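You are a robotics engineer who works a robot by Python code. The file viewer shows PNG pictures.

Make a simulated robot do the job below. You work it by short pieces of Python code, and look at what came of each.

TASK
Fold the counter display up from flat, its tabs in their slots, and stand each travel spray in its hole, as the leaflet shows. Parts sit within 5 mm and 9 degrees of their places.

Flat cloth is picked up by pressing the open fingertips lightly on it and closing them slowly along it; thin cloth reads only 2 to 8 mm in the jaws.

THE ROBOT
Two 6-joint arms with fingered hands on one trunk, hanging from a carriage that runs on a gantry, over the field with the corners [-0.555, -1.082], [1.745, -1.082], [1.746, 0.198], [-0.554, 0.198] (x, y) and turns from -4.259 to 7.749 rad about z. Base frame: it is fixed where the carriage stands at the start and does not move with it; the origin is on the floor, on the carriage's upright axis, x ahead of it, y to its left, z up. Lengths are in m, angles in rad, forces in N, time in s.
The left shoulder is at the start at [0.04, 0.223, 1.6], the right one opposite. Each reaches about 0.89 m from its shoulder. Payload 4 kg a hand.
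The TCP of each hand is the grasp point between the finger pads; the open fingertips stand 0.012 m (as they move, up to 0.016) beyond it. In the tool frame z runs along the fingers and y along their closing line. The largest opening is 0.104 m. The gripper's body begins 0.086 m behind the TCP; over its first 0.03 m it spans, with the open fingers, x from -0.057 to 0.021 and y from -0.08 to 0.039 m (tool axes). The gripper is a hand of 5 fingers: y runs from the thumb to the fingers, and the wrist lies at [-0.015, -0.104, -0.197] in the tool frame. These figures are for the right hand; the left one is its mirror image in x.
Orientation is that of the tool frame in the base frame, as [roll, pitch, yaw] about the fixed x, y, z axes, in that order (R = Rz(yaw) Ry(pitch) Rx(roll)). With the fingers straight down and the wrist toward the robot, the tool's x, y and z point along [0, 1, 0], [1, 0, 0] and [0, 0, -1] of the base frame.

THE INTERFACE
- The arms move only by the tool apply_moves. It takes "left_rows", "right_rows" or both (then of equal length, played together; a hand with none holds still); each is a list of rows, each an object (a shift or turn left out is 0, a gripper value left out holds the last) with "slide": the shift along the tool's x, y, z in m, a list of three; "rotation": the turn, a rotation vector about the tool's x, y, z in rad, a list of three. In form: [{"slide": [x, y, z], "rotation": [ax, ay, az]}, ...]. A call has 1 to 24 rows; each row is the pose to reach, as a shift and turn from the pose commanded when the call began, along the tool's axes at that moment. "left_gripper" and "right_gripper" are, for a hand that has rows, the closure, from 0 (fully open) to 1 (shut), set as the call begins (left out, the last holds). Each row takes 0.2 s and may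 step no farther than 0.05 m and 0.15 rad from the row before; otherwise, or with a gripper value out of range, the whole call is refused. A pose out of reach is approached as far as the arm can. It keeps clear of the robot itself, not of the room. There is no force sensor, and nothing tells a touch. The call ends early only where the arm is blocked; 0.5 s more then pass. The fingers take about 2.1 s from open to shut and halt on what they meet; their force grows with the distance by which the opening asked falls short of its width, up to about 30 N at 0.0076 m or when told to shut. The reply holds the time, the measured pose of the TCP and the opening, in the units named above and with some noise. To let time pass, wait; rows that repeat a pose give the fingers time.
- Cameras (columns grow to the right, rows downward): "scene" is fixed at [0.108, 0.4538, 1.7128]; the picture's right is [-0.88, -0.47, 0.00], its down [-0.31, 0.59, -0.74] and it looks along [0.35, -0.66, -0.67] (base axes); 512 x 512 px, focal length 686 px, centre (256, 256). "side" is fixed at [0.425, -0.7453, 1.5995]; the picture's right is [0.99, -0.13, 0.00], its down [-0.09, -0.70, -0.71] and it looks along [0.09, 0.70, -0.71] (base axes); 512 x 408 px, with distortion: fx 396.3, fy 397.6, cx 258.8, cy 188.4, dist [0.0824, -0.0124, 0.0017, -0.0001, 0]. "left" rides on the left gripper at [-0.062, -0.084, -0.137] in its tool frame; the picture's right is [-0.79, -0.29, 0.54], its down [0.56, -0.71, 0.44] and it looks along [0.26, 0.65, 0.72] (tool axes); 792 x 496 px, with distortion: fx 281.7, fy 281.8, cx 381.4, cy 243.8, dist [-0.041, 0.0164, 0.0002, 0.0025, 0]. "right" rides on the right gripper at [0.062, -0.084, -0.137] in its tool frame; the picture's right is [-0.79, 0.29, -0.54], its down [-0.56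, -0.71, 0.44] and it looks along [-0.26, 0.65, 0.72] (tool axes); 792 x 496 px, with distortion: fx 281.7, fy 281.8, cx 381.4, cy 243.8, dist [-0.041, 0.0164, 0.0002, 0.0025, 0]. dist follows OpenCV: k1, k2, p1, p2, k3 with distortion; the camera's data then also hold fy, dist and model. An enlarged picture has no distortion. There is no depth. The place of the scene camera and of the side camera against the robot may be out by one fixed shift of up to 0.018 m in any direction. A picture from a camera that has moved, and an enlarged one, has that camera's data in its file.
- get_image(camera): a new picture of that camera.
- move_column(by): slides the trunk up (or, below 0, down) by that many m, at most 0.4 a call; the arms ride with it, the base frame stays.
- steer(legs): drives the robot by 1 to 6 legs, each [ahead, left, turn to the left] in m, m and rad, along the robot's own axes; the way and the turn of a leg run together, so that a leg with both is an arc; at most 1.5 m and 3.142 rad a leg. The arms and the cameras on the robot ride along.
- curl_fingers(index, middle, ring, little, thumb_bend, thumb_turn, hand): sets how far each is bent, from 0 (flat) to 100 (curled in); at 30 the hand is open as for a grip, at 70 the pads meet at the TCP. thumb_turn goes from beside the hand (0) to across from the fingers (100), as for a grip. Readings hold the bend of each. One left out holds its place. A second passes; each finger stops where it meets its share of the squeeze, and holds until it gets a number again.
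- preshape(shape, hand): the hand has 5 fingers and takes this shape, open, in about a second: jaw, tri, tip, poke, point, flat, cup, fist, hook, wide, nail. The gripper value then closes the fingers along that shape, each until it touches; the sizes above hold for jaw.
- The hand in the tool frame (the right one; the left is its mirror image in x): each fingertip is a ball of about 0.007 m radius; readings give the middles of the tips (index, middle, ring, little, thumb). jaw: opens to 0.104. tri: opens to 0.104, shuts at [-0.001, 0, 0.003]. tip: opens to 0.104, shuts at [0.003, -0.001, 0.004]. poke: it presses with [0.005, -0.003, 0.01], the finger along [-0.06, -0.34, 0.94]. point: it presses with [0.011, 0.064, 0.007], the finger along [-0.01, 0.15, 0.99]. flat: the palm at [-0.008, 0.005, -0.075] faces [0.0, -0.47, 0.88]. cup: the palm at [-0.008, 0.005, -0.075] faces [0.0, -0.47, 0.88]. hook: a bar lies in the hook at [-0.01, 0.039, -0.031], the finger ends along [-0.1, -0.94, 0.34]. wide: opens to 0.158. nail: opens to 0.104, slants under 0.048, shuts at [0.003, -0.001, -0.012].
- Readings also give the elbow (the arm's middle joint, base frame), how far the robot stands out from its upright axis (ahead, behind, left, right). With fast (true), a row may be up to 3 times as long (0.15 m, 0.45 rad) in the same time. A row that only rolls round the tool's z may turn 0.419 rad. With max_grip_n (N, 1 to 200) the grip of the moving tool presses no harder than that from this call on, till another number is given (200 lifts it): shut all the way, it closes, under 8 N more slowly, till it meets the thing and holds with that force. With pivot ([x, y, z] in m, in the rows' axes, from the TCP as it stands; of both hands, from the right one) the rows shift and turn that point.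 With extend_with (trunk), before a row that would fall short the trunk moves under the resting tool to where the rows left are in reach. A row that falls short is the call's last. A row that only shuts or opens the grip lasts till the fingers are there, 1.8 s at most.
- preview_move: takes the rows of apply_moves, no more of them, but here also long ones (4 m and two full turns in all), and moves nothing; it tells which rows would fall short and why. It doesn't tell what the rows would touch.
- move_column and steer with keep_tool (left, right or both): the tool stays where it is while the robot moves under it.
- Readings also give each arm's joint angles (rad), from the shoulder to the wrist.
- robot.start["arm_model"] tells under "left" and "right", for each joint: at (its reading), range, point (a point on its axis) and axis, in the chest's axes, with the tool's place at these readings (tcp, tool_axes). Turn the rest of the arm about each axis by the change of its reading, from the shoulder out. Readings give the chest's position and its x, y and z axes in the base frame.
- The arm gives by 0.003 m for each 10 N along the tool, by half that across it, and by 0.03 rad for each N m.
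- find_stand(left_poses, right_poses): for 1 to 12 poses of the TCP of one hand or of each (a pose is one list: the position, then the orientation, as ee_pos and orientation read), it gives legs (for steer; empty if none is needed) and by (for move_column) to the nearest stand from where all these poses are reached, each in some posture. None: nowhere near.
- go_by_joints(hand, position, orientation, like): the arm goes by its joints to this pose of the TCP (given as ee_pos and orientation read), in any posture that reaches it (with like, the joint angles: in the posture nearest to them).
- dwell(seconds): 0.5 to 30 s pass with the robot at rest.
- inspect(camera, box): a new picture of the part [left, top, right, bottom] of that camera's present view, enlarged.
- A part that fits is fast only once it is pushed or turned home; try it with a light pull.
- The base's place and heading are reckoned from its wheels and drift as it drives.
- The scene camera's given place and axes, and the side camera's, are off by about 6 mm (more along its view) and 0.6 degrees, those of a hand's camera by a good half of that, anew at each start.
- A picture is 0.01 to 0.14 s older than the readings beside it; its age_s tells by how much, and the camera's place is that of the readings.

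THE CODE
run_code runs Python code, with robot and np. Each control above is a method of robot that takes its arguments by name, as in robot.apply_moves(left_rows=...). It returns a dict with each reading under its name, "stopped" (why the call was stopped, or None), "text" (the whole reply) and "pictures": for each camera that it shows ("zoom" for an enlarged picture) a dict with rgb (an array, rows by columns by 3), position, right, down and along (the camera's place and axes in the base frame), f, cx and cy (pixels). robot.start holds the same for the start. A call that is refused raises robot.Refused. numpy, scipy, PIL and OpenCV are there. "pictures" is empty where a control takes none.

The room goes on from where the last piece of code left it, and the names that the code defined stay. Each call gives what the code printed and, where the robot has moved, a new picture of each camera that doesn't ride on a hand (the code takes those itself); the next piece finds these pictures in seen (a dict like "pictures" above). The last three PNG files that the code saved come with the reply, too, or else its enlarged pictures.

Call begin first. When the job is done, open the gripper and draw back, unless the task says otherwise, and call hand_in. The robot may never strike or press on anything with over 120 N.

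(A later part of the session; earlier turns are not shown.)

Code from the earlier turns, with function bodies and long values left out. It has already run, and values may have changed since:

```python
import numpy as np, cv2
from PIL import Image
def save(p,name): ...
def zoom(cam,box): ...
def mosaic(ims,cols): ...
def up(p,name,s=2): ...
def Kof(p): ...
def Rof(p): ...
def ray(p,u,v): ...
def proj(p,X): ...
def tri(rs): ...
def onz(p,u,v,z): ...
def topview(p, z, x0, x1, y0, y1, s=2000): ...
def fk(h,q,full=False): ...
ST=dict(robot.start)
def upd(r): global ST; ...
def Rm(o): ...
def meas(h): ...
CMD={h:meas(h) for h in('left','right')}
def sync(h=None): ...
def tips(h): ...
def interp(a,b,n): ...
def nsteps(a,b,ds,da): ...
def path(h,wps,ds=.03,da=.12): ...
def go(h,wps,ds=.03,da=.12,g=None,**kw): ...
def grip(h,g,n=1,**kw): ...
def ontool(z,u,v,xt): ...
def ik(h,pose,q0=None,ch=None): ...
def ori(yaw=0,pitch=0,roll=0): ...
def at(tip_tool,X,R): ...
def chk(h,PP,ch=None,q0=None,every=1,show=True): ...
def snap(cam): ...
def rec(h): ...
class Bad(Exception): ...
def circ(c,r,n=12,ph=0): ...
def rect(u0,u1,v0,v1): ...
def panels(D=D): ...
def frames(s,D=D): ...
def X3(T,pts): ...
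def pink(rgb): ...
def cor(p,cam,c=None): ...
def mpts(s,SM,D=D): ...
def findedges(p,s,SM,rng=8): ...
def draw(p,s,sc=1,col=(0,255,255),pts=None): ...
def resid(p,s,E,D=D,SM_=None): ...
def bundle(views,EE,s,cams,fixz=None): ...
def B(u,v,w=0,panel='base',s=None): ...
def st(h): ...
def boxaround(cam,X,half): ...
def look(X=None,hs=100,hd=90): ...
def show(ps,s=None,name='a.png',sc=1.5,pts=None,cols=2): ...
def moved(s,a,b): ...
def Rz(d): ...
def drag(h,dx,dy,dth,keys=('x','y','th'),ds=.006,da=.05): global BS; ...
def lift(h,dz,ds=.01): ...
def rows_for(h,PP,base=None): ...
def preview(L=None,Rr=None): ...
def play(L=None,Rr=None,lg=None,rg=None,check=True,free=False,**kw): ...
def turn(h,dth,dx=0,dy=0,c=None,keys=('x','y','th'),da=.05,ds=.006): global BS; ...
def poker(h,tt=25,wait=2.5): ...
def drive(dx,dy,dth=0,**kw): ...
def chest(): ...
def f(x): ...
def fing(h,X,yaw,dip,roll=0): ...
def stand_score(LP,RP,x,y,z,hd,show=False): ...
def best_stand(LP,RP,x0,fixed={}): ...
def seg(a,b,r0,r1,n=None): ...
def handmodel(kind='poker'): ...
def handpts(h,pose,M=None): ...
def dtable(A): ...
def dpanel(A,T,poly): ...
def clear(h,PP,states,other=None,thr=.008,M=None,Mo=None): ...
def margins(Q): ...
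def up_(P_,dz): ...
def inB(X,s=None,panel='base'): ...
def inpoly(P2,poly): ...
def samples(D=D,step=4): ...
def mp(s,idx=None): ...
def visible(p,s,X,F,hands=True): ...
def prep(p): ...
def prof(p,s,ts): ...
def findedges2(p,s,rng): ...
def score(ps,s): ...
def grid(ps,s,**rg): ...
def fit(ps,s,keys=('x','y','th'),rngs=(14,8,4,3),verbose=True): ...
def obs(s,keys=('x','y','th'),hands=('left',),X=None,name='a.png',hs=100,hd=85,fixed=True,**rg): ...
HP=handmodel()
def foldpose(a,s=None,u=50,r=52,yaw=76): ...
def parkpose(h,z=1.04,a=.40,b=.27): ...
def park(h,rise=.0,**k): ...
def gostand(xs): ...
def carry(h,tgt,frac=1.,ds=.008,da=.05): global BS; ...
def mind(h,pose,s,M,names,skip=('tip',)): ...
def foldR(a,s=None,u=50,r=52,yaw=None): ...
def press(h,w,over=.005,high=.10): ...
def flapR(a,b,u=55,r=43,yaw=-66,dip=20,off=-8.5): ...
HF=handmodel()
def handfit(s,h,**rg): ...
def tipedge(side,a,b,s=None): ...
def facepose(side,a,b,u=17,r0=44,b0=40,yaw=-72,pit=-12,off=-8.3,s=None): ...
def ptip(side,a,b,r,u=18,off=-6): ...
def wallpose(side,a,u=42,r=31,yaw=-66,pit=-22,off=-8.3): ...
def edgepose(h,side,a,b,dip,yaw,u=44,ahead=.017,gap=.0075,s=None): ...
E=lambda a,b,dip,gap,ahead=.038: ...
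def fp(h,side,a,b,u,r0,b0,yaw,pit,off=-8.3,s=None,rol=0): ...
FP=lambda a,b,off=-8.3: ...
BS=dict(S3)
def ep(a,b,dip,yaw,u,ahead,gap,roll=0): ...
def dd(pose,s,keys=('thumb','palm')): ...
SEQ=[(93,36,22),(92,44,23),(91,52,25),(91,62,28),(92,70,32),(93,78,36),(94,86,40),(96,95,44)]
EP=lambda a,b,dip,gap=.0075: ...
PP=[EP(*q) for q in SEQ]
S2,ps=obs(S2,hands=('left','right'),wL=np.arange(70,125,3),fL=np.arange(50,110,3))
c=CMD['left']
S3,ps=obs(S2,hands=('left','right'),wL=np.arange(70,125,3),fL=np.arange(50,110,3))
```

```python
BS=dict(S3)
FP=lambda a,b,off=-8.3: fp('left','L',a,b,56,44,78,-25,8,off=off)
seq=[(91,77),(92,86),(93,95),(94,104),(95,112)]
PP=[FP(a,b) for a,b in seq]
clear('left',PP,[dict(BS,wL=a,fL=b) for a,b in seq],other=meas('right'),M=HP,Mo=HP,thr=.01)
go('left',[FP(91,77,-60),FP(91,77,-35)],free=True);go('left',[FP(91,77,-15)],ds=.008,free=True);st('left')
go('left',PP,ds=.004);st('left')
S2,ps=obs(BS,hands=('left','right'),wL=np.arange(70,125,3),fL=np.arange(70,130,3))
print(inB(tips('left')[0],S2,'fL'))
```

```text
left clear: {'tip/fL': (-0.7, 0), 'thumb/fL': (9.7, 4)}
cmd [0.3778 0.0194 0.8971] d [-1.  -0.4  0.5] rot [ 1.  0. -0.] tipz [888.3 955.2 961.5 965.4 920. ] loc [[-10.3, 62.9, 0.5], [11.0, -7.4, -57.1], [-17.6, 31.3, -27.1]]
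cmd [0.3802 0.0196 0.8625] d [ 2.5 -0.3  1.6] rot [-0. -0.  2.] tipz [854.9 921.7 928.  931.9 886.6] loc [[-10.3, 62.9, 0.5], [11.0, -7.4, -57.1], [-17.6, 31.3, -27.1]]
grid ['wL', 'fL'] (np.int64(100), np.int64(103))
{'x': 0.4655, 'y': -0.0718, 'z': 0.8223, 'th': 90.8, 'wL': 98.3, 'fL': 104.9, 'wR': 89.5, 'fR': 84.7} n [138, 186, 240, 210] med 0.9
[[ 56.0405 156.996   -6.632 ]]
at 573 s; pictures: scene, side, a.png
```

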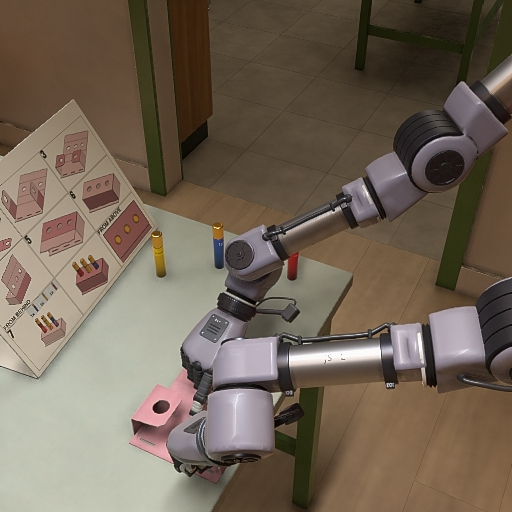

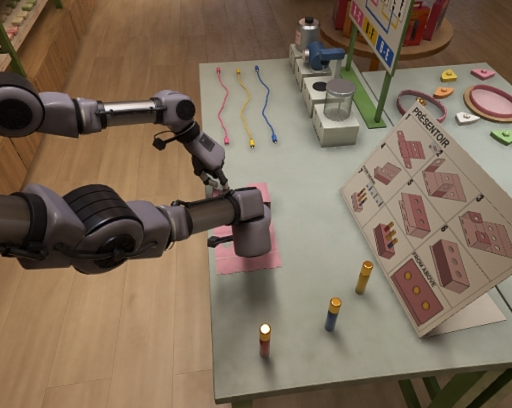

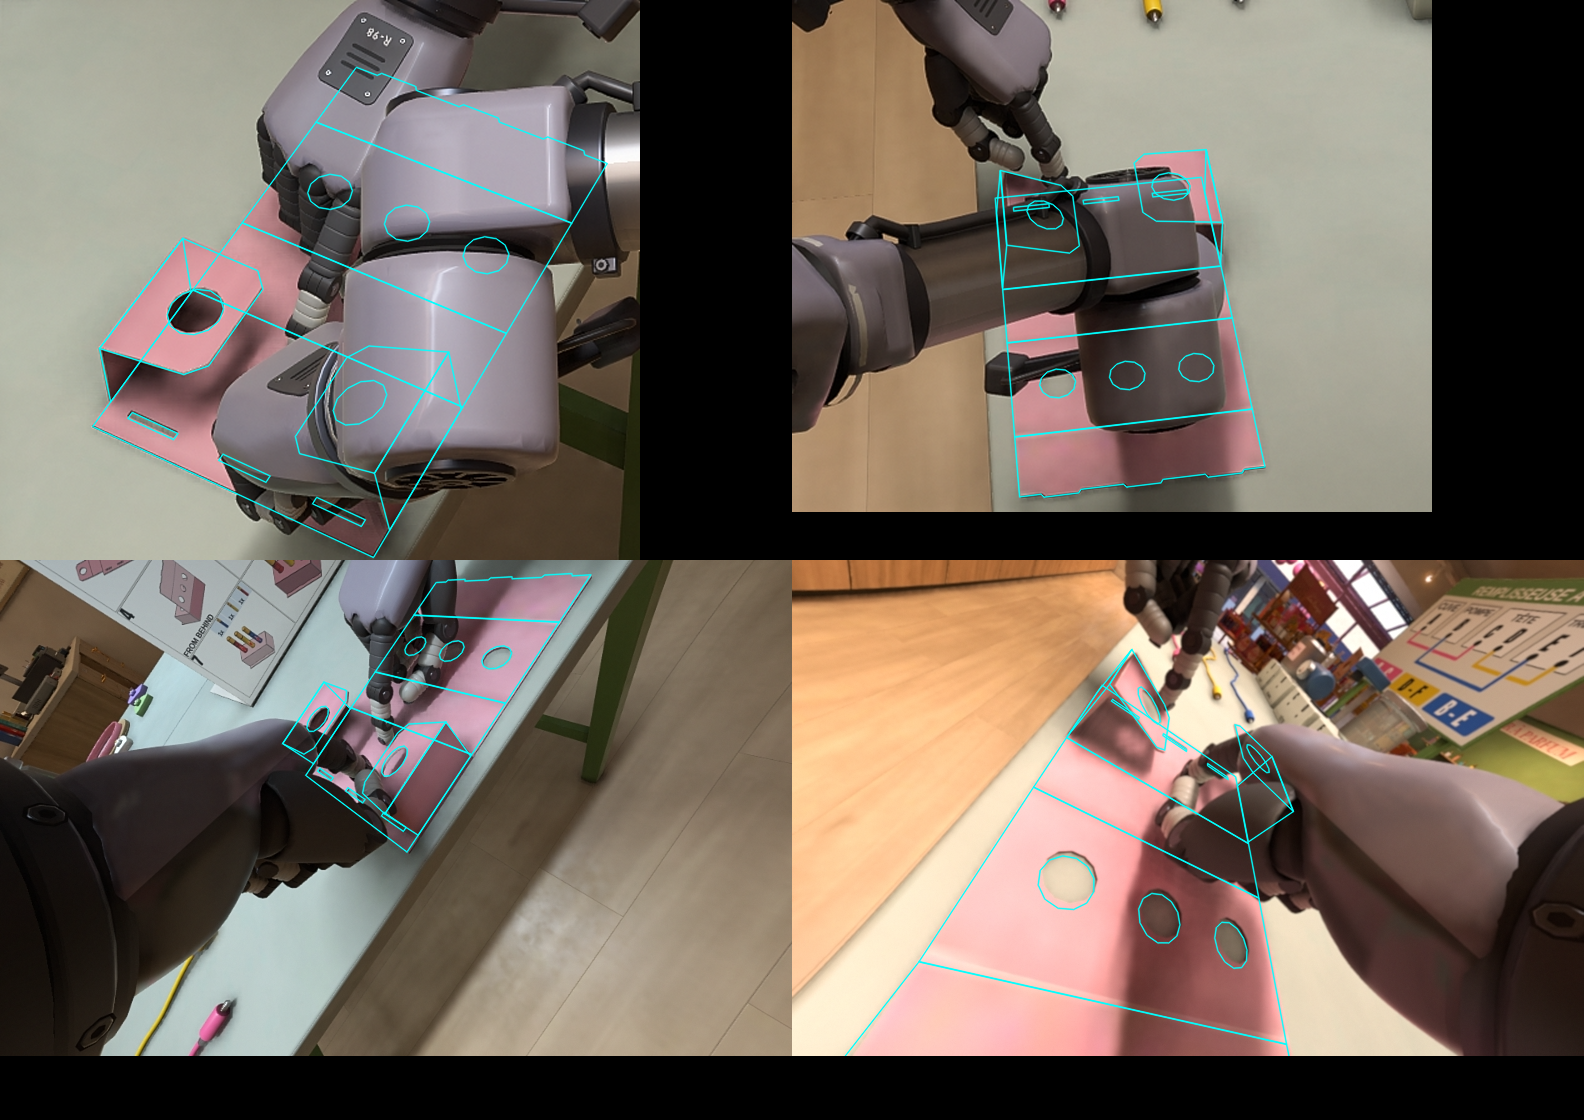

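```python
c=CMD['left'];d=FP(96,113)[0]-FP(98.3,104.9)[0];print(d)
go('left',[(c[0]+d,c[1])],ds=.002);upd(robot.dwell(seconds=10));st('left')
S2,ps=obs(S2,hands=('left','right'),name=None,wL=np.arange(70,125,3),fL=np.arange(70,130,3))
c=CMD['left']
go('left',[(c[0]+[.004,0,.012],c[1]),(c[0]+[.002,0,.03],c[1]),(c[0]+[0,0,.06],c[1])],ds=.005)
go('left',[(c[0]+[-.07,.04,.15],c[1])],free=True);upd(robot.dwell(seconds=2))
S3,ps=obs(S2,keys=('wR','fR'),hands=('left','right'),wL=np.arange(70,125,3),fL=np.arange(50,110,3))
```

```text
[-0.0033 -0.0001 -0.0034]
cmd [0.3768 0.0195 0.8591] d [ 1.1  0.2 -0.8] rot [-0. -0.  2.] tipz [849.1 915.9 922.2 926.1 880.8] loc [[-10.3, 62.9, 0.5], [11.0, -7.4, -57.1], [-17.6, 31.3, -27.1]]
grid ['wL', 'fL'] (np.int64(100), np.int64(115))
{'x': 0.4656, 'y': -0.0721, 'z': 0.8223, 'th': 91.0, 'wL': 98.5, 'fL': 113.3, 'wR': 89.5, 'fR': 84.7} n [131, 183, 235, 176] med 0.64
grid ['wL', 'fL'] (np.int64(94), np.int64(89))
{'x': 0.4658, 'y': -0.0719, 'z': 0.8223, 'th': 90.9, 'wL': 93.1, 'fL': 90.2, 'wR': 89.2, 'fR': 84.7} n [174, 200, 268, 218] med 0.45
at 591 s; pictures: scene, side, a.png
```

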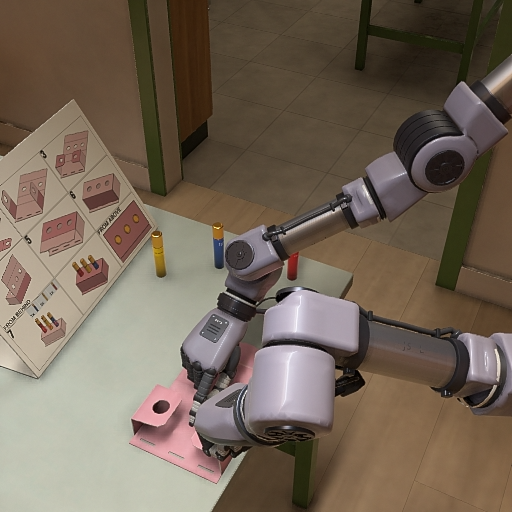

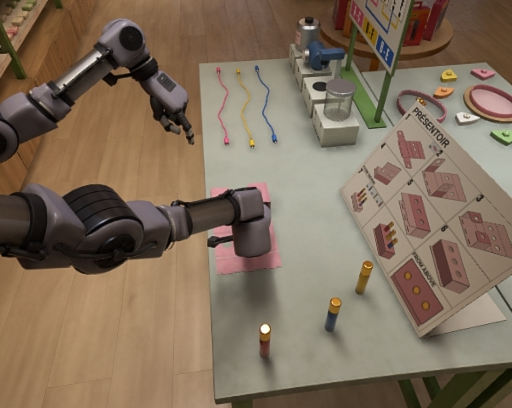

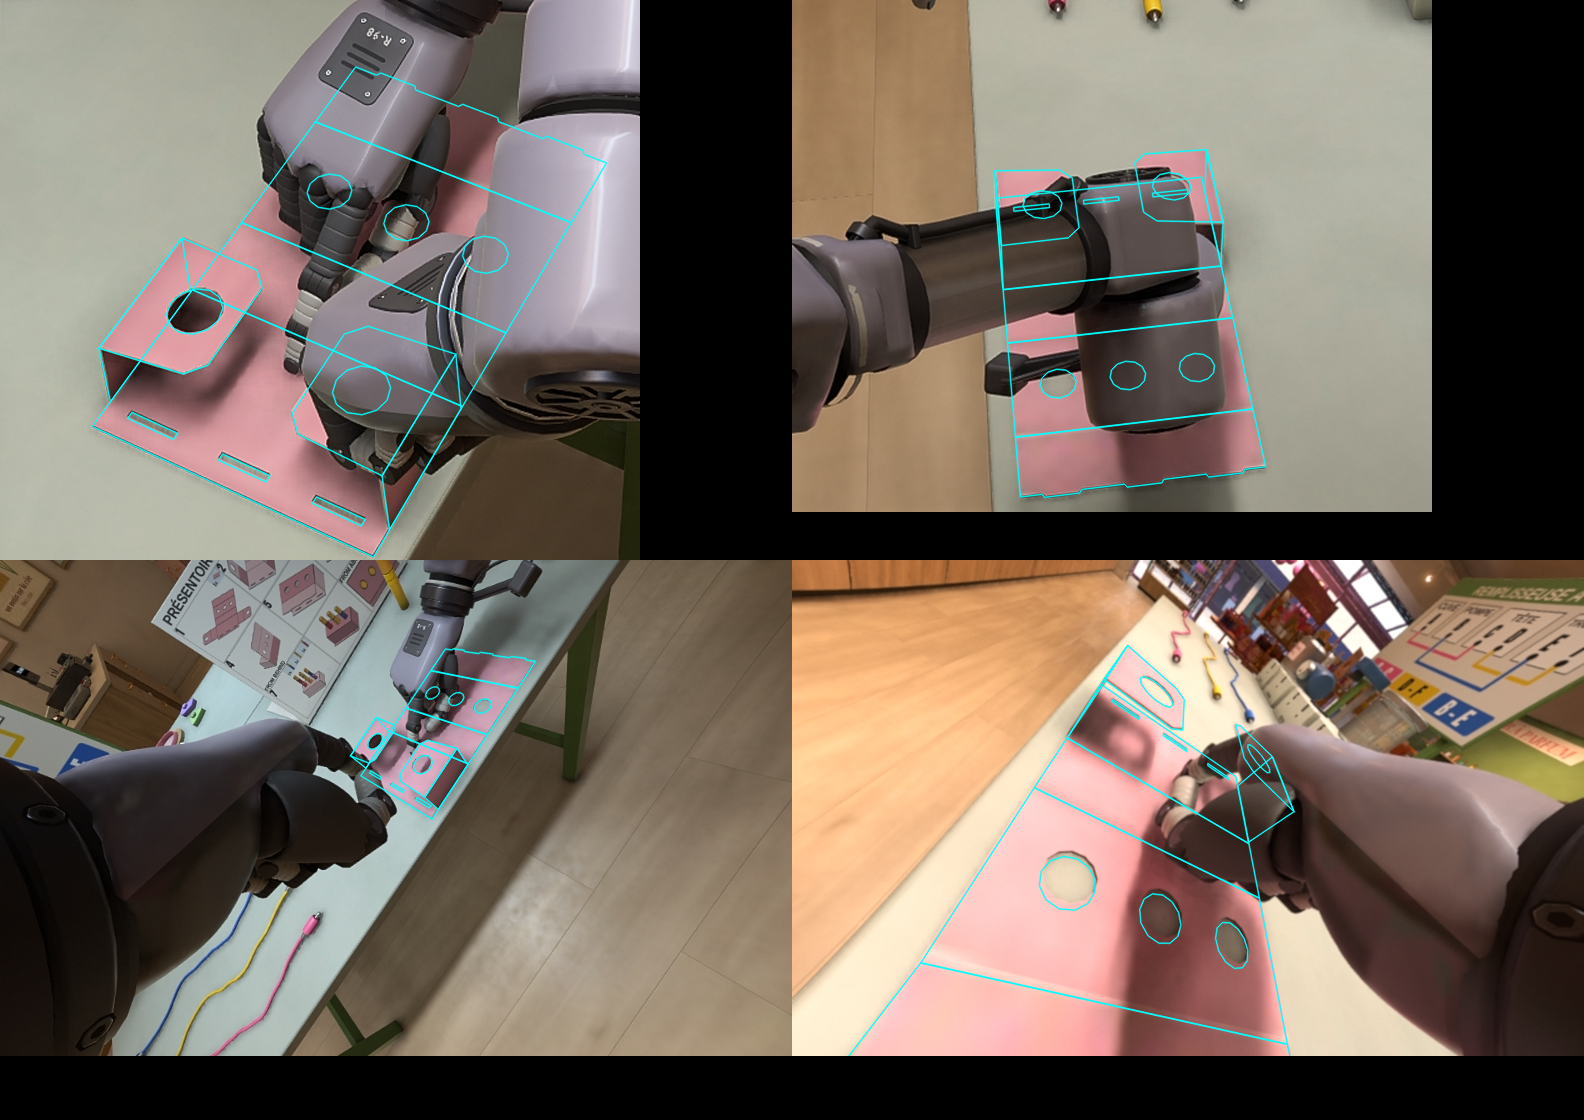

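```python
BS=dict(S3)
print(preview(None,[(CMD['right'][0]+[-.036,0,0],CMD['right'][1])])[:100])
ps=drag('right',-.018,0,0,ds=.003)
show(ps,BS)
```

```text
every row is in reach
right fingertips at the last pose, as now bent (base frame): [[0.435, -0.06, 0
cmd [ 0.4562 -0.1235  0.8097] d [2.  1.9 2.8] rot [15.  3.  2.] tipz [826.  867.1 870.6 875.4 845.6] loc [[11.2, 62.2, 0.4], [-9.6, -7.3, -57.7], [18.0, 30.8, -26.8]]
{'x': 0.4508, 'y': -0.0737, 'z': 0.8223, 'th': 90.9, 'wL': 93.1, 'fL': 90.2, 'wR': 89.2, 'fR': 84.7} n [175, 219] med 0.38
 slip 3.0 -1.7 0.0
at 593 s; pictures: scene, side, a.png
```

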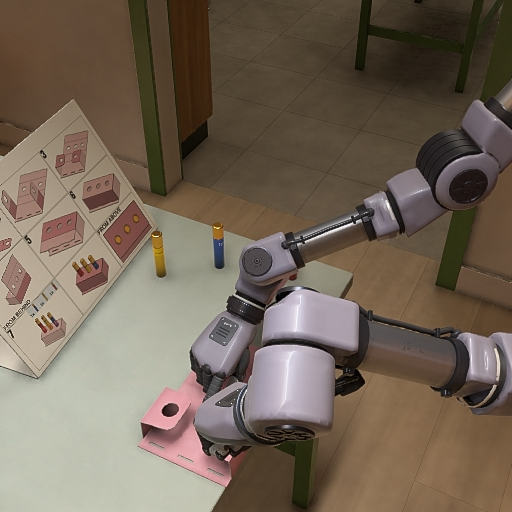

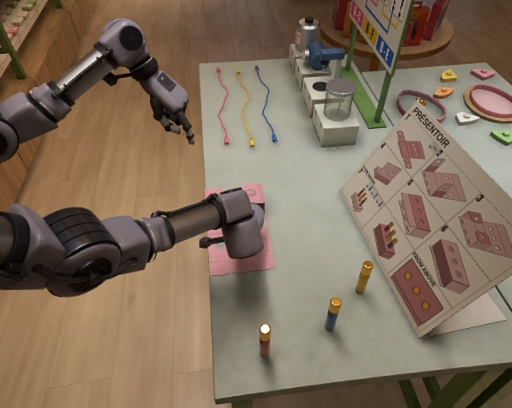

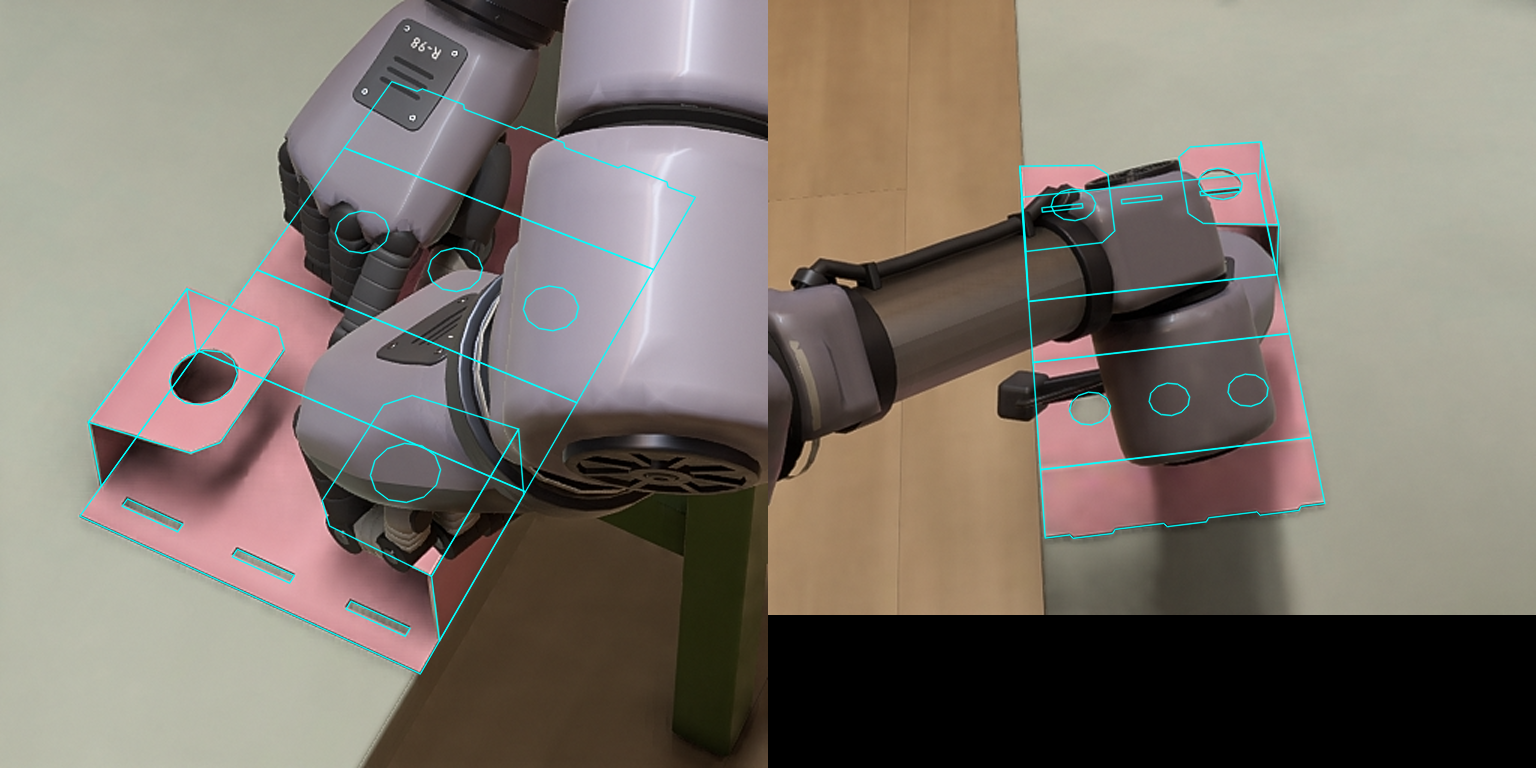

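```python
ps=drag('right',-.024,0,0,ds=.003)
show(ps,BS)
```

```text
cmd [ 0.4322 -0.1235  0.8097] d [0.7 2.4 2.3] rot [15.  3.  2.] tipz [826.2 866.6 870.1 874.9 845.1] loc [[11.1, 64.2, 0.1], [-9.6, -7.3, -57.7], [18.0, 30.8, -26.8]]
{'x': 0.4267, 'y': -0.0714, 'z': 0.8223, 'th': 90.7, 'wL': 93.1, 'fL': 90.2, 'wR': 89.2, 'fR': 84.7} n [177, 225] med 0.44
 slip -0.1 2.2 -0.3
at 595 s; pictures: scene, side, a.png
```

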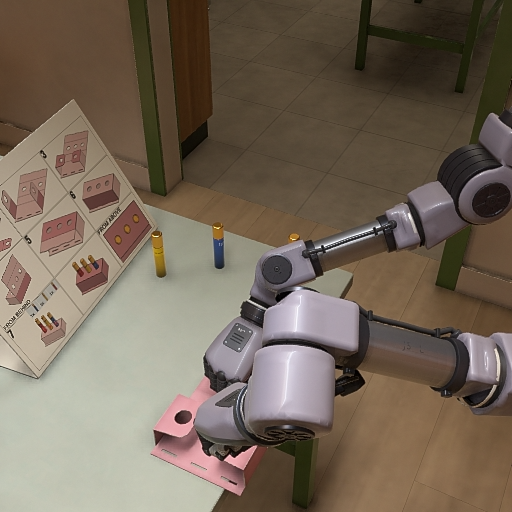

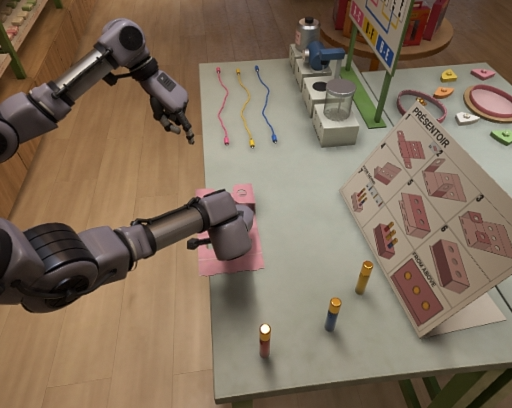

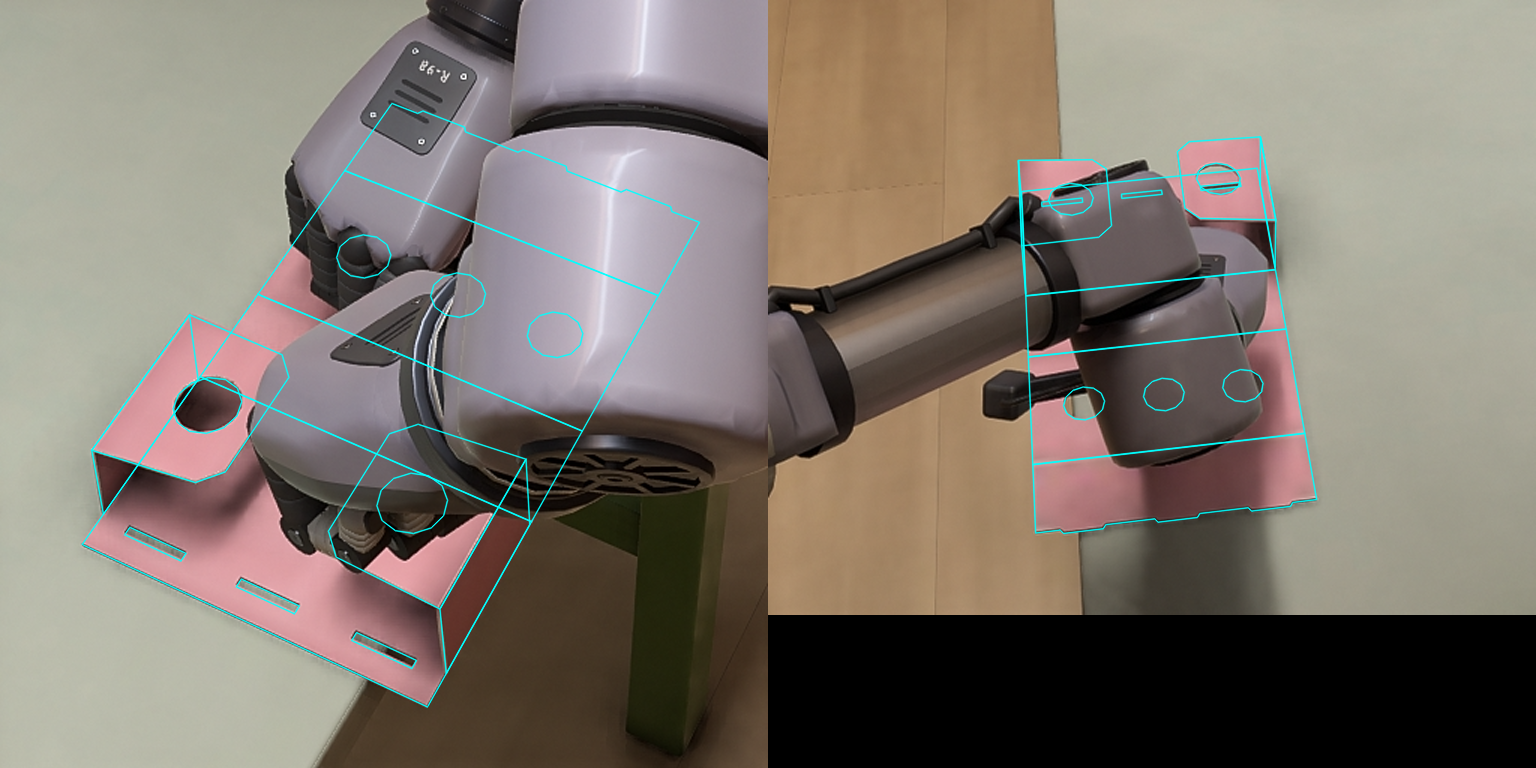

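```python
lift('right',.012,ds=.003);lift('right',.05,ds=.015);lift('right',.08,ds=.03)
print(parkpose('right'),parkpose('left'))
park('right');park('left')
S3,ps=obs(BS,keys=('wL','fL','wR','fR'),hands=('left','right'))
BS=dict(S3)
```

```text
right hand would fall short: row 2, 3 (row 2: the arm would meet the robot's body; short by 0.021 m and 0.0 rad; another posture of the arm reaches the last pose; with extend_with the robot looks for a place from which the rows are in reach)
right fingertips at the last pose, as now bent (base frame): [[0.429, -0.06, 0.965], [0.439, -0.143, 1.006], [0.454, -0.148, 1.01], [0.47, -0.153, 1.015], [0.417, -0.096, 0.985]]
Traceback (most recent call last):
  File "code107", line 1, in <module>
    lift('right',.012,ds=.003);lift('right',.05,ds=.015);lift('right',.08,ds=.03)
                                                         ~~~~^^^^^^^^^^^^^^^^^^^^
  File "code20", line 4, in lift
    def lift(h,dz,ds=.01): go(h,(CMD[h][0]+[0,0,dz],CMD[h][1]),ds=ds)
                           ~~^^^^^^^^^^^^^^^^^^^^^^^^^^^^^^^^^^^^^^^^
  File "code8", line 45, in go
    return play(L=PP,lg=g,**kw) if h=='left' else play(Rr=PP,rg=g,**kw)
                                                  ~~~~^^^^^^^^^^^^^^^^^
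  File "code22", line 6, in play
    if not t.startswith('every row is in reach'): print(t[:600]);raise Bad('preview')
                                                                 ^^^^^^^^^^^^^^^^^^^^
Bad: preview
at 598 s; pictures: scene, side
```

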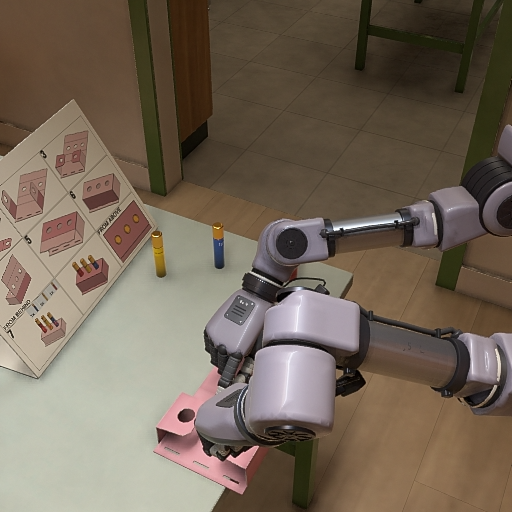

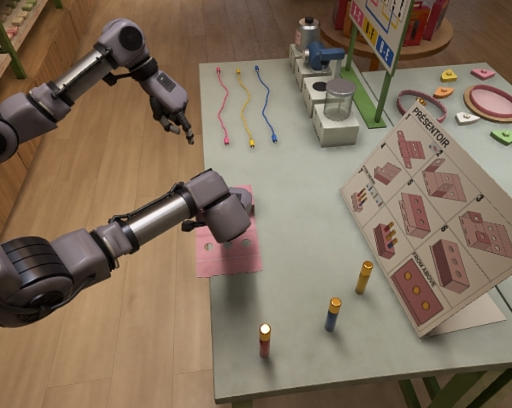

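```python
print(ST['chest position'],ST['right_joints'] if 'right_joints' in ST else [k for k in ST])
upd(robot.move_column(by=.10));sync();st('right')
print(parkpose('right'),parkpose('left'))
print(preview(None,path('right',[parkpose('right')],.03,.12))[:200])
print(preview(path('left',[parkpose('left')],.03,.12),None)[:200])
```

```text
[-0.0789, -0.3708, 1.4403] ['stopped', 'text', 'clock', 'left_ee_pos', 'left_orientation', 'left_grip_width', 'left_shape', 'left_bend', 'left_fingertips', 'left_joint angles', 'left_elbow', 'right_ee_pos', 'right_orientation', 'right_grip_width', 'right_shape', 'right_bend', 'right_fingertips', 'right_joint angles', 'right_elbow', 'trunk travel left (down, up)', 'robot x, y, heading', 'stands out', 'chest position', 'chest axes', 'pictures', 'arm_model', "right joints allow a turn about the tool's z of", "left joints allow a turn about the tool's z of", 'right hand out of reach, approached as far as the arm can', 'left hand out of reach, approached as far as the arm can']
cmd [ 0.4319 -0.125   0.9703] d [0. 0. 0.] rot [0. 0. 0.] tipz [ 984.6 1025.1 1028.7 1033.5 1003.1] loc [[11.2, 63.3, -0.8], [-9.6, -7.3, -57.7], [18.0, 30.8, -26.8]]
(array([ 0.4027, -0.3864,  1.04  ]), array([[-0.9214,  0.3884, -0.0001],
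       [ 0.3884,  0.9214, -0.0001],
       [ 0.0001, -0.0001, -1.    ]])) (array([0.1154, 0.0708, 1.04  ]), array([[ 0.0499,  0.9987, -0.0001],
       [ 0.9987, -0.0499, -0.0001],
       [-0.0001, -0.0001, -1.    ]]))
every row is in reach
right fingertips at the last pose, as now bent (base frame): [[0.416, -0.323, 1.042], [0.409, -0.395, 1.099], [0.422, -0.403, 1.104], [0.436, -0.411, 1.109], [0.397, -0.35, 1.069
every row is in reach
left fingertips at the last pose, as now bent (base frame): [[0.179, 0.058, 1.042], [0.111, 0.082, 1.099], [0.109, 0.099, 1.105], [0.109, 0.115, 1.109], [0.148, 0.053, 1.069]]
at 600 s; pictures: scene, side
```

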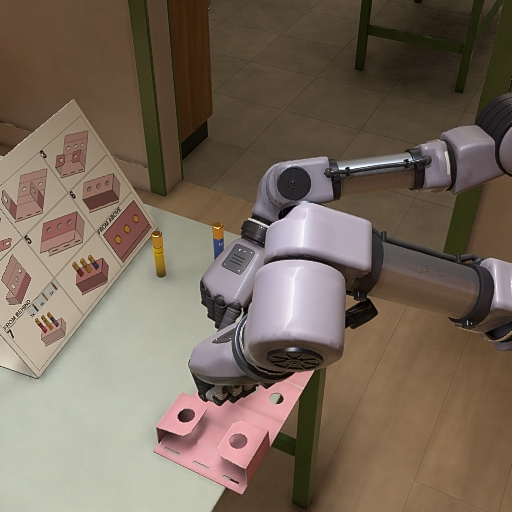

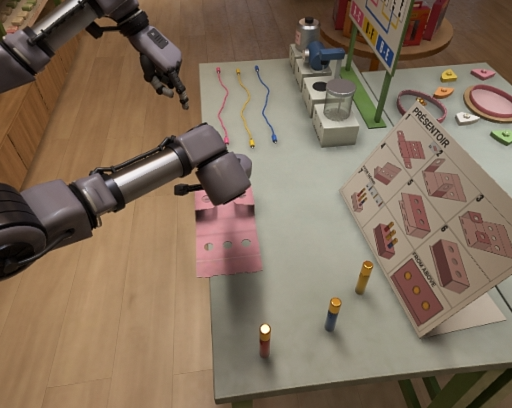

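```python
park('right');park('left')
S3,ps=obs(BS,keys=('wL','fL','wR','fR'),hands=('left','right'))
BS=dict(S3)
z=robot.inspect(camera='scene',box=[0,95,160,385])['pictures']['zoom']['rgb'];Image.fromarray(z).resize((z.shape[1]*2,z.shape[0]*2),Image.LANCZOS).save('b.png')
z=robot.inspect(camera='side',box=[335,95,512,340])['pictures']['zoom']['rgb'];Image.fromarray(z).resize((z.shape[1]*2,z.shape[0]*2),Image.LANCZOS).save('c.png')
```

```text
off right [-1.62   1.809  4.3  ] 0.004
  off left [3.387 1.151 3.5  ] 0.002
{'x': 0.4238, 'y': -0.0753, 'z': 0.8223, 'th': 89.8, 'wL': 93.6, 'fL': 88.5, 'wR': 89.1, 'fR': 85.2} n [338, 235, 360, 221] med 0.43
at 604 s; pictures: scene, side, a.png, b.png, c.png
```

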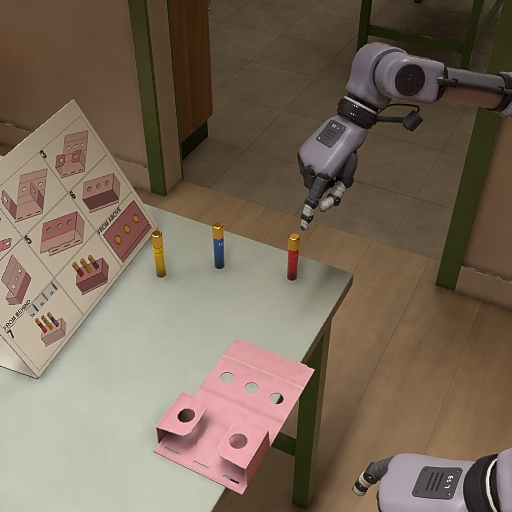

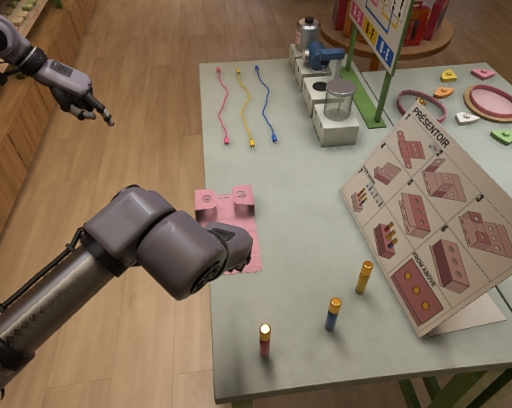

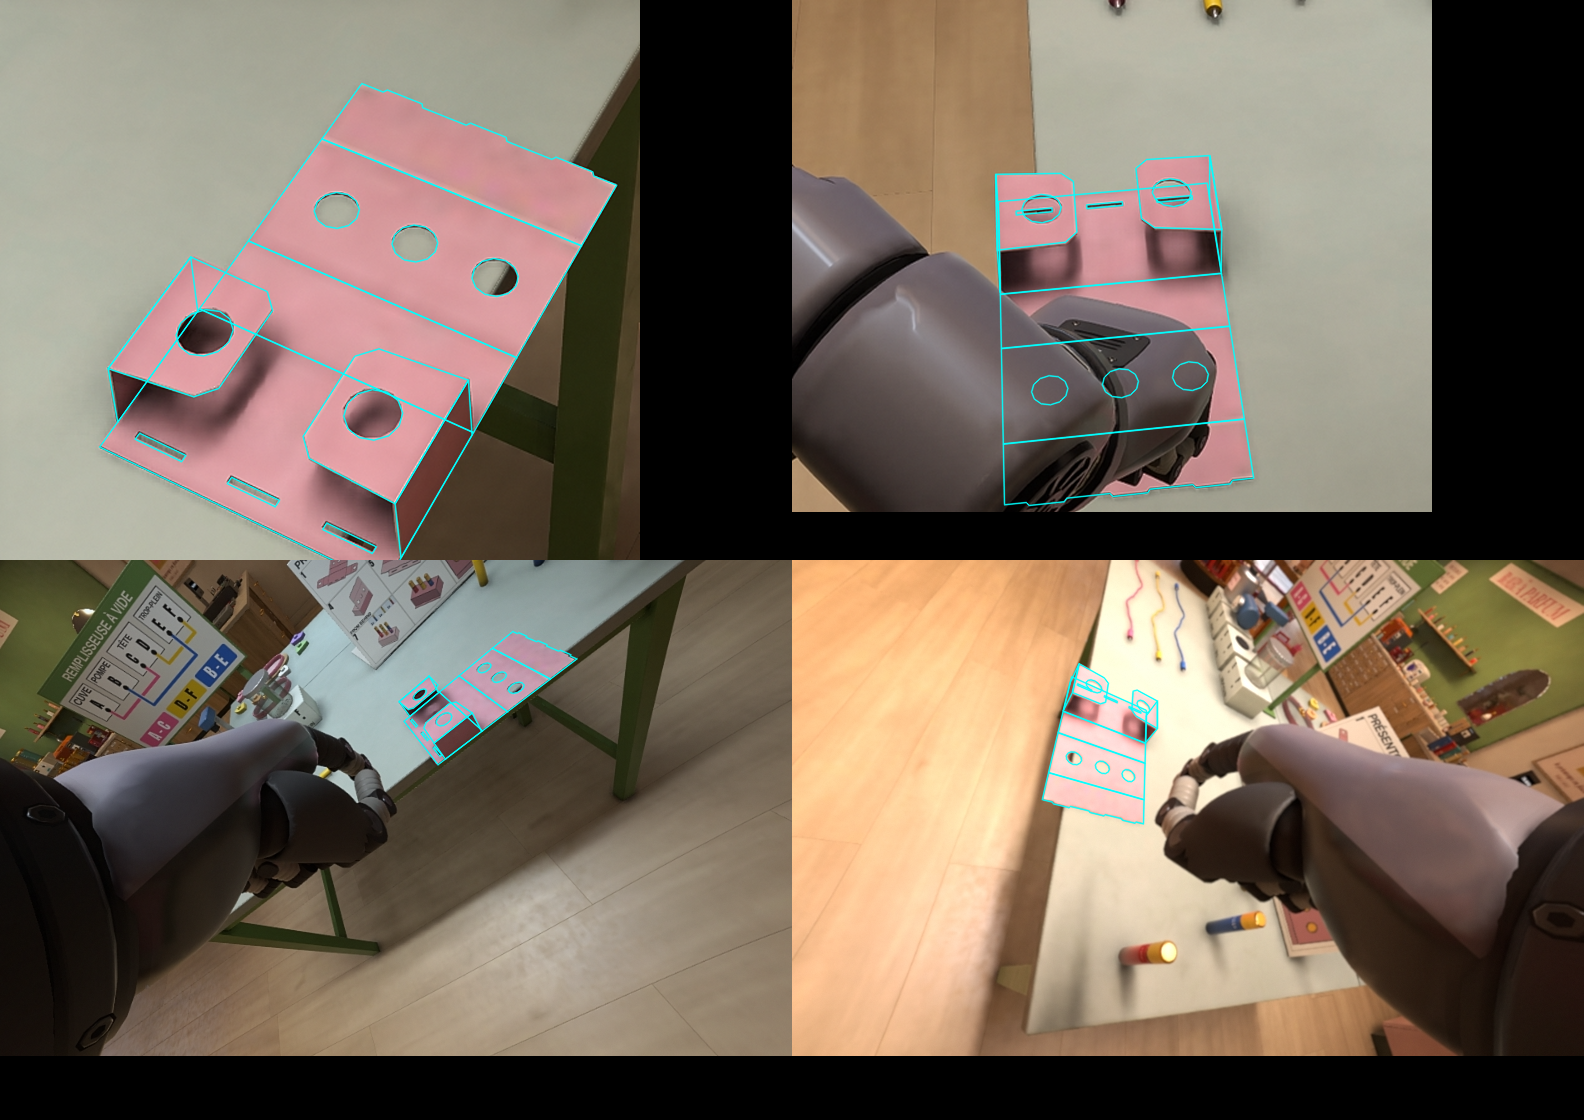

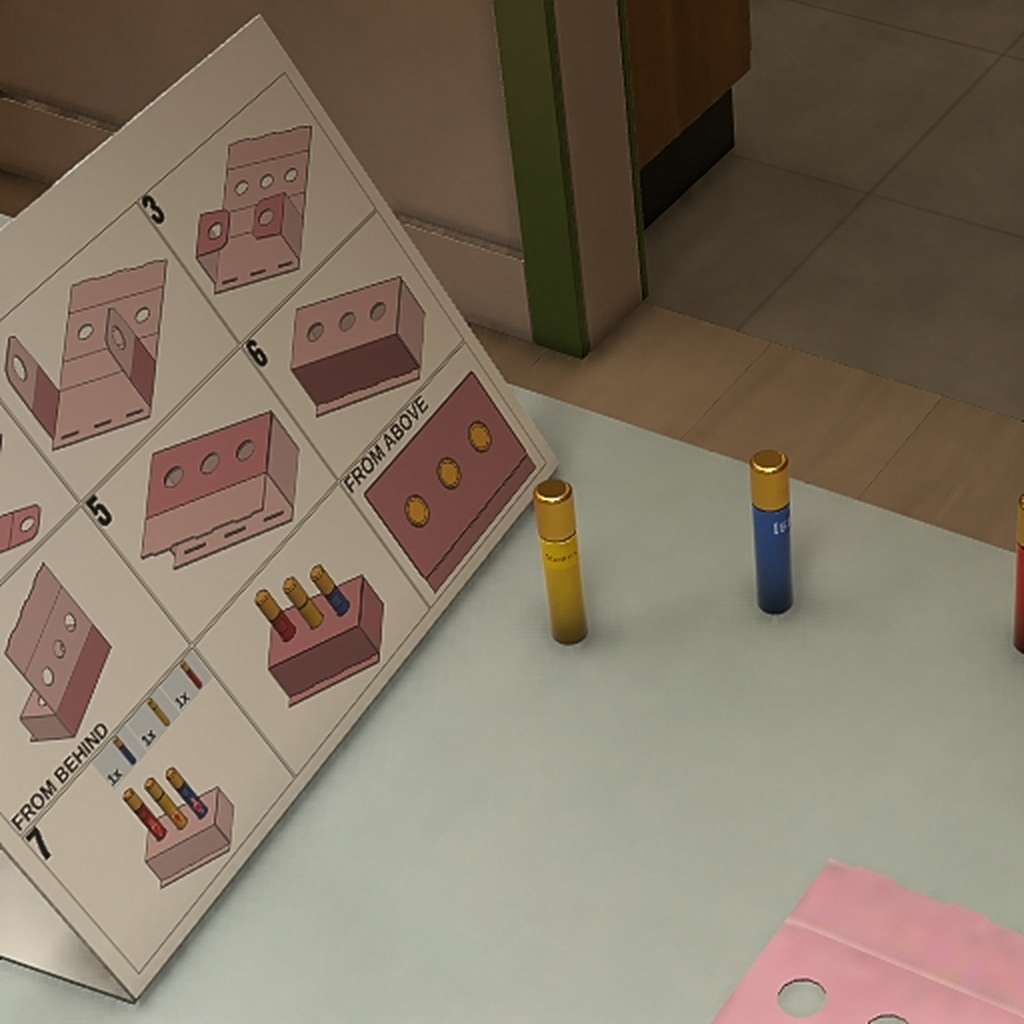

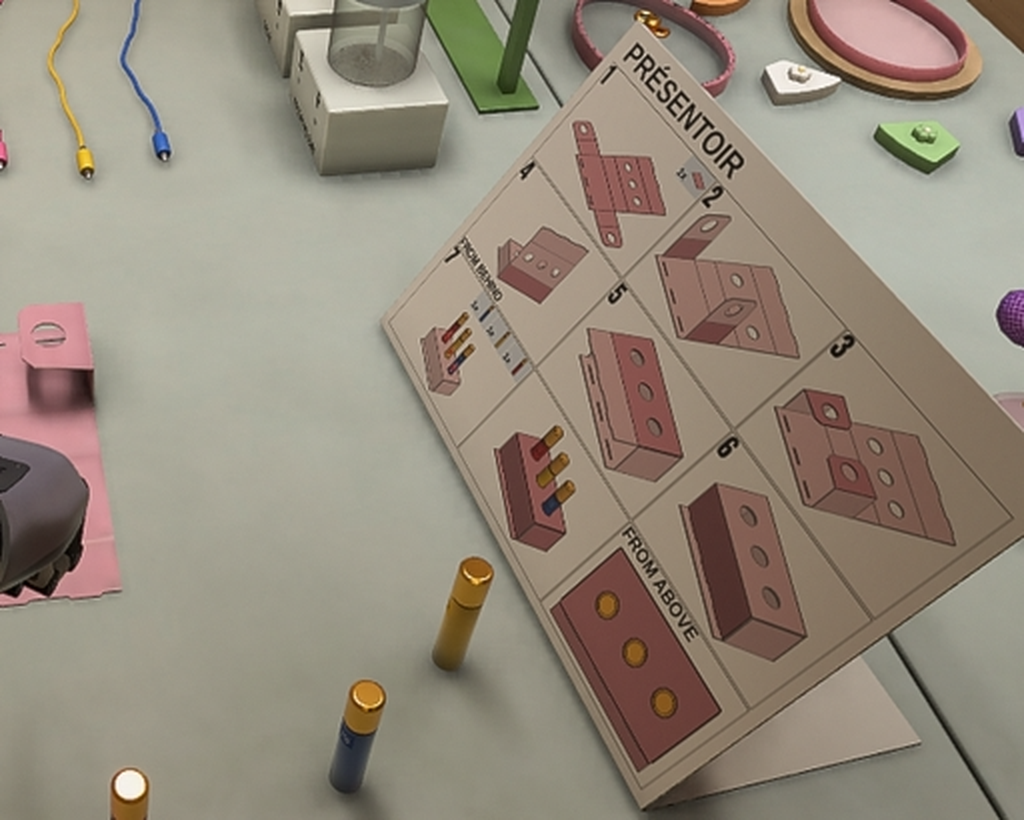

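```python
FT={'left':np.array([[-14.9,95.8,-24.6],[10.6,105.7,-18.3]])/1000}
def flatpose(h,X,yaw,dip,roll=0):
    "middle fingertip of the flat hand at X"
    R=fing(h,np.zeros(3),yaw,dip,roll)[1];m=FT['left'][1]*[1 if h=='left' else -1,1,1]
    return at(m,X,R)
for yaw in (-90,-75,-60):
  for dip in (20,25):
    for u,v in ((35,10),):
        p=flatpose('left',B(u,v,7),yaw,dip,0)
        print(yaw,dip,u,v,end=' ');clear('left',[p],[BS],M=HF,thr=.012)
p=flatpose('left',B(35,10,7),-75,22,0)
for t in (45,60,70,80): print(t,end=' ');clear('left',[p],[dict(BS,back=90,top=t)],M=HF,thr=.012)
```

```text
-90 20 35 10 left clear: {'curled/table': (2.1, 0), 'curled/base': (0.8, 0), 'tip/table': (4.0, 0), 'tip/base': (2.7, 0), 'index/table': (8.5, 0), 'index/base': (7.2, 0), 'index/fL': (10.4, 0), 'thumb/table': (6.4, 0), 'thumb/base': (7.4, 0)}
-90 25 35 10 left clear: {'curled/table': (2.1, 0), 'curled/base': (0.8, 0), 'curled/fL': (8.8, 0), 'tip/table': (4.9, 0), 'tip/base': (3.6, 0), 'index/table': (10.6, 0), 'index/base': (9.3, 0), 'index/fL': (6.2, 0), 'thumb/base': (11.7, 0)}
-75 20 35 10 left clear: {'curled/table': (2.1, 0), 'curled/base': (0.8, 0), 'curled/fL': (9.6, 0), 'tip/table': (4.0, 0), 'tip/base': (2.7, 0), 'index/table': (8.5, 0), 'index/base': (7.2, 0), 'index/fL': (7.7, 0), 'thumb/base': (4.2, 0), 'thumb/wL': (-4.7, 0)}
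-75 25 35 10 left clear: {'curled/table': (2.1, 0), 'curled/base': (0.8, 0), 'curled/fL': (5.2, 0), 'tip/table': (4.9, 0), 'tip/base': (3.6, 0), 'index/table': (10.6, 0), 'index/base': (9.3, 0), 'index/fL': (2.9, 0), 'thumb/base': (9.1, 0), 'thumb/wL': (-5.6, 0)}
-60 20 35 10 left clear: {'curled/table': (2.1, 0), 'curled/base': (0.8, 0), 'curled/fL': (8.0, 0), 'tip/table': (4.0, 0), 'tip/base': (2.7, 0), 'index/table': (8.5, 0), 'index/base': (7.2, 0), 'index/wL': (2.4, 0), 'index/fL': (4.2, 0), 'thumb/base': (8.8, 0), 'thumb/wL': (-2.0, 0)}
-60 25 35 10 left clear: {'curled/table': (2.1, 0), 'curled/base': (0.8, 0), 'curled/fL': (3.3, 0), 'tip/table': (4.9, 0), 'tip/base': (3.6, 0), 'index/table': (10.6, 0), 'index/base': (9.3, 0), 'index/wL': (2.3, 0), 'index/fL': (-1.6, 0), 'thumb/wL': (-2.1, 0)}
45 left clear: {'curled/table': (2.1, 0), 'curled/base': (0.8, 0), 'curled/fL': (7.8, 0), 'tip/table': (4.4, 0), 'tip/base': (3.1, 0), 'index/table': (9.4, 0), 'index/base': (8.1, 0), 'index/fL': (5.9, 0), 'thumb/base': (6.1, 0), 'thumb/wL': (-5.0, 0)}
60 left clear: {'curled/table': (2.1, 0), 'curled/base': (0.8, 0), 'curled/fL': (7.8, 0), 'tip/table': (4.4, 0), 'tip/base': (3.1, 0), 'index/table': (9.4, 0), 'index/base': (8.1, 0), 'index/fL': (5.9, 0), 'thumb/base': (6.1, 0), 'thumb/wL': (-5.0, 0)}
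70 left clear: {'curled/table': (2.1, 0), 'curled/base': (0.8, 0), 'curled/fL': (7.8, 0), 'tip/table': (4.4, 0), 'tip/base': (3.1, 0), 'index/table': (9.4, 0), 'index/base': (8.1, 0), 'index/fL': (5.9, 0), 'thumb/base': (6.1, 0), 'thumb/wL': (-5.0, 0)}
80 left clear: {'palm/front': (7.7, 0), 'curled/table': (2.1, 0), 'curled/base': (0.8, 0), 'curled/fL': (7.8, 0), 'tip/table': (4.4, 0), 'tip/base': (3.1, 0), 'index/table': (9.4, 0), 'index/base': (8.1, 0), 'index/fL': (5.9, 0), 'thumb/base': (6.1, 0), 'thumb/wL': (-5.0, 0)}
at 604 s; pictures: none, as the robot has not moved
```

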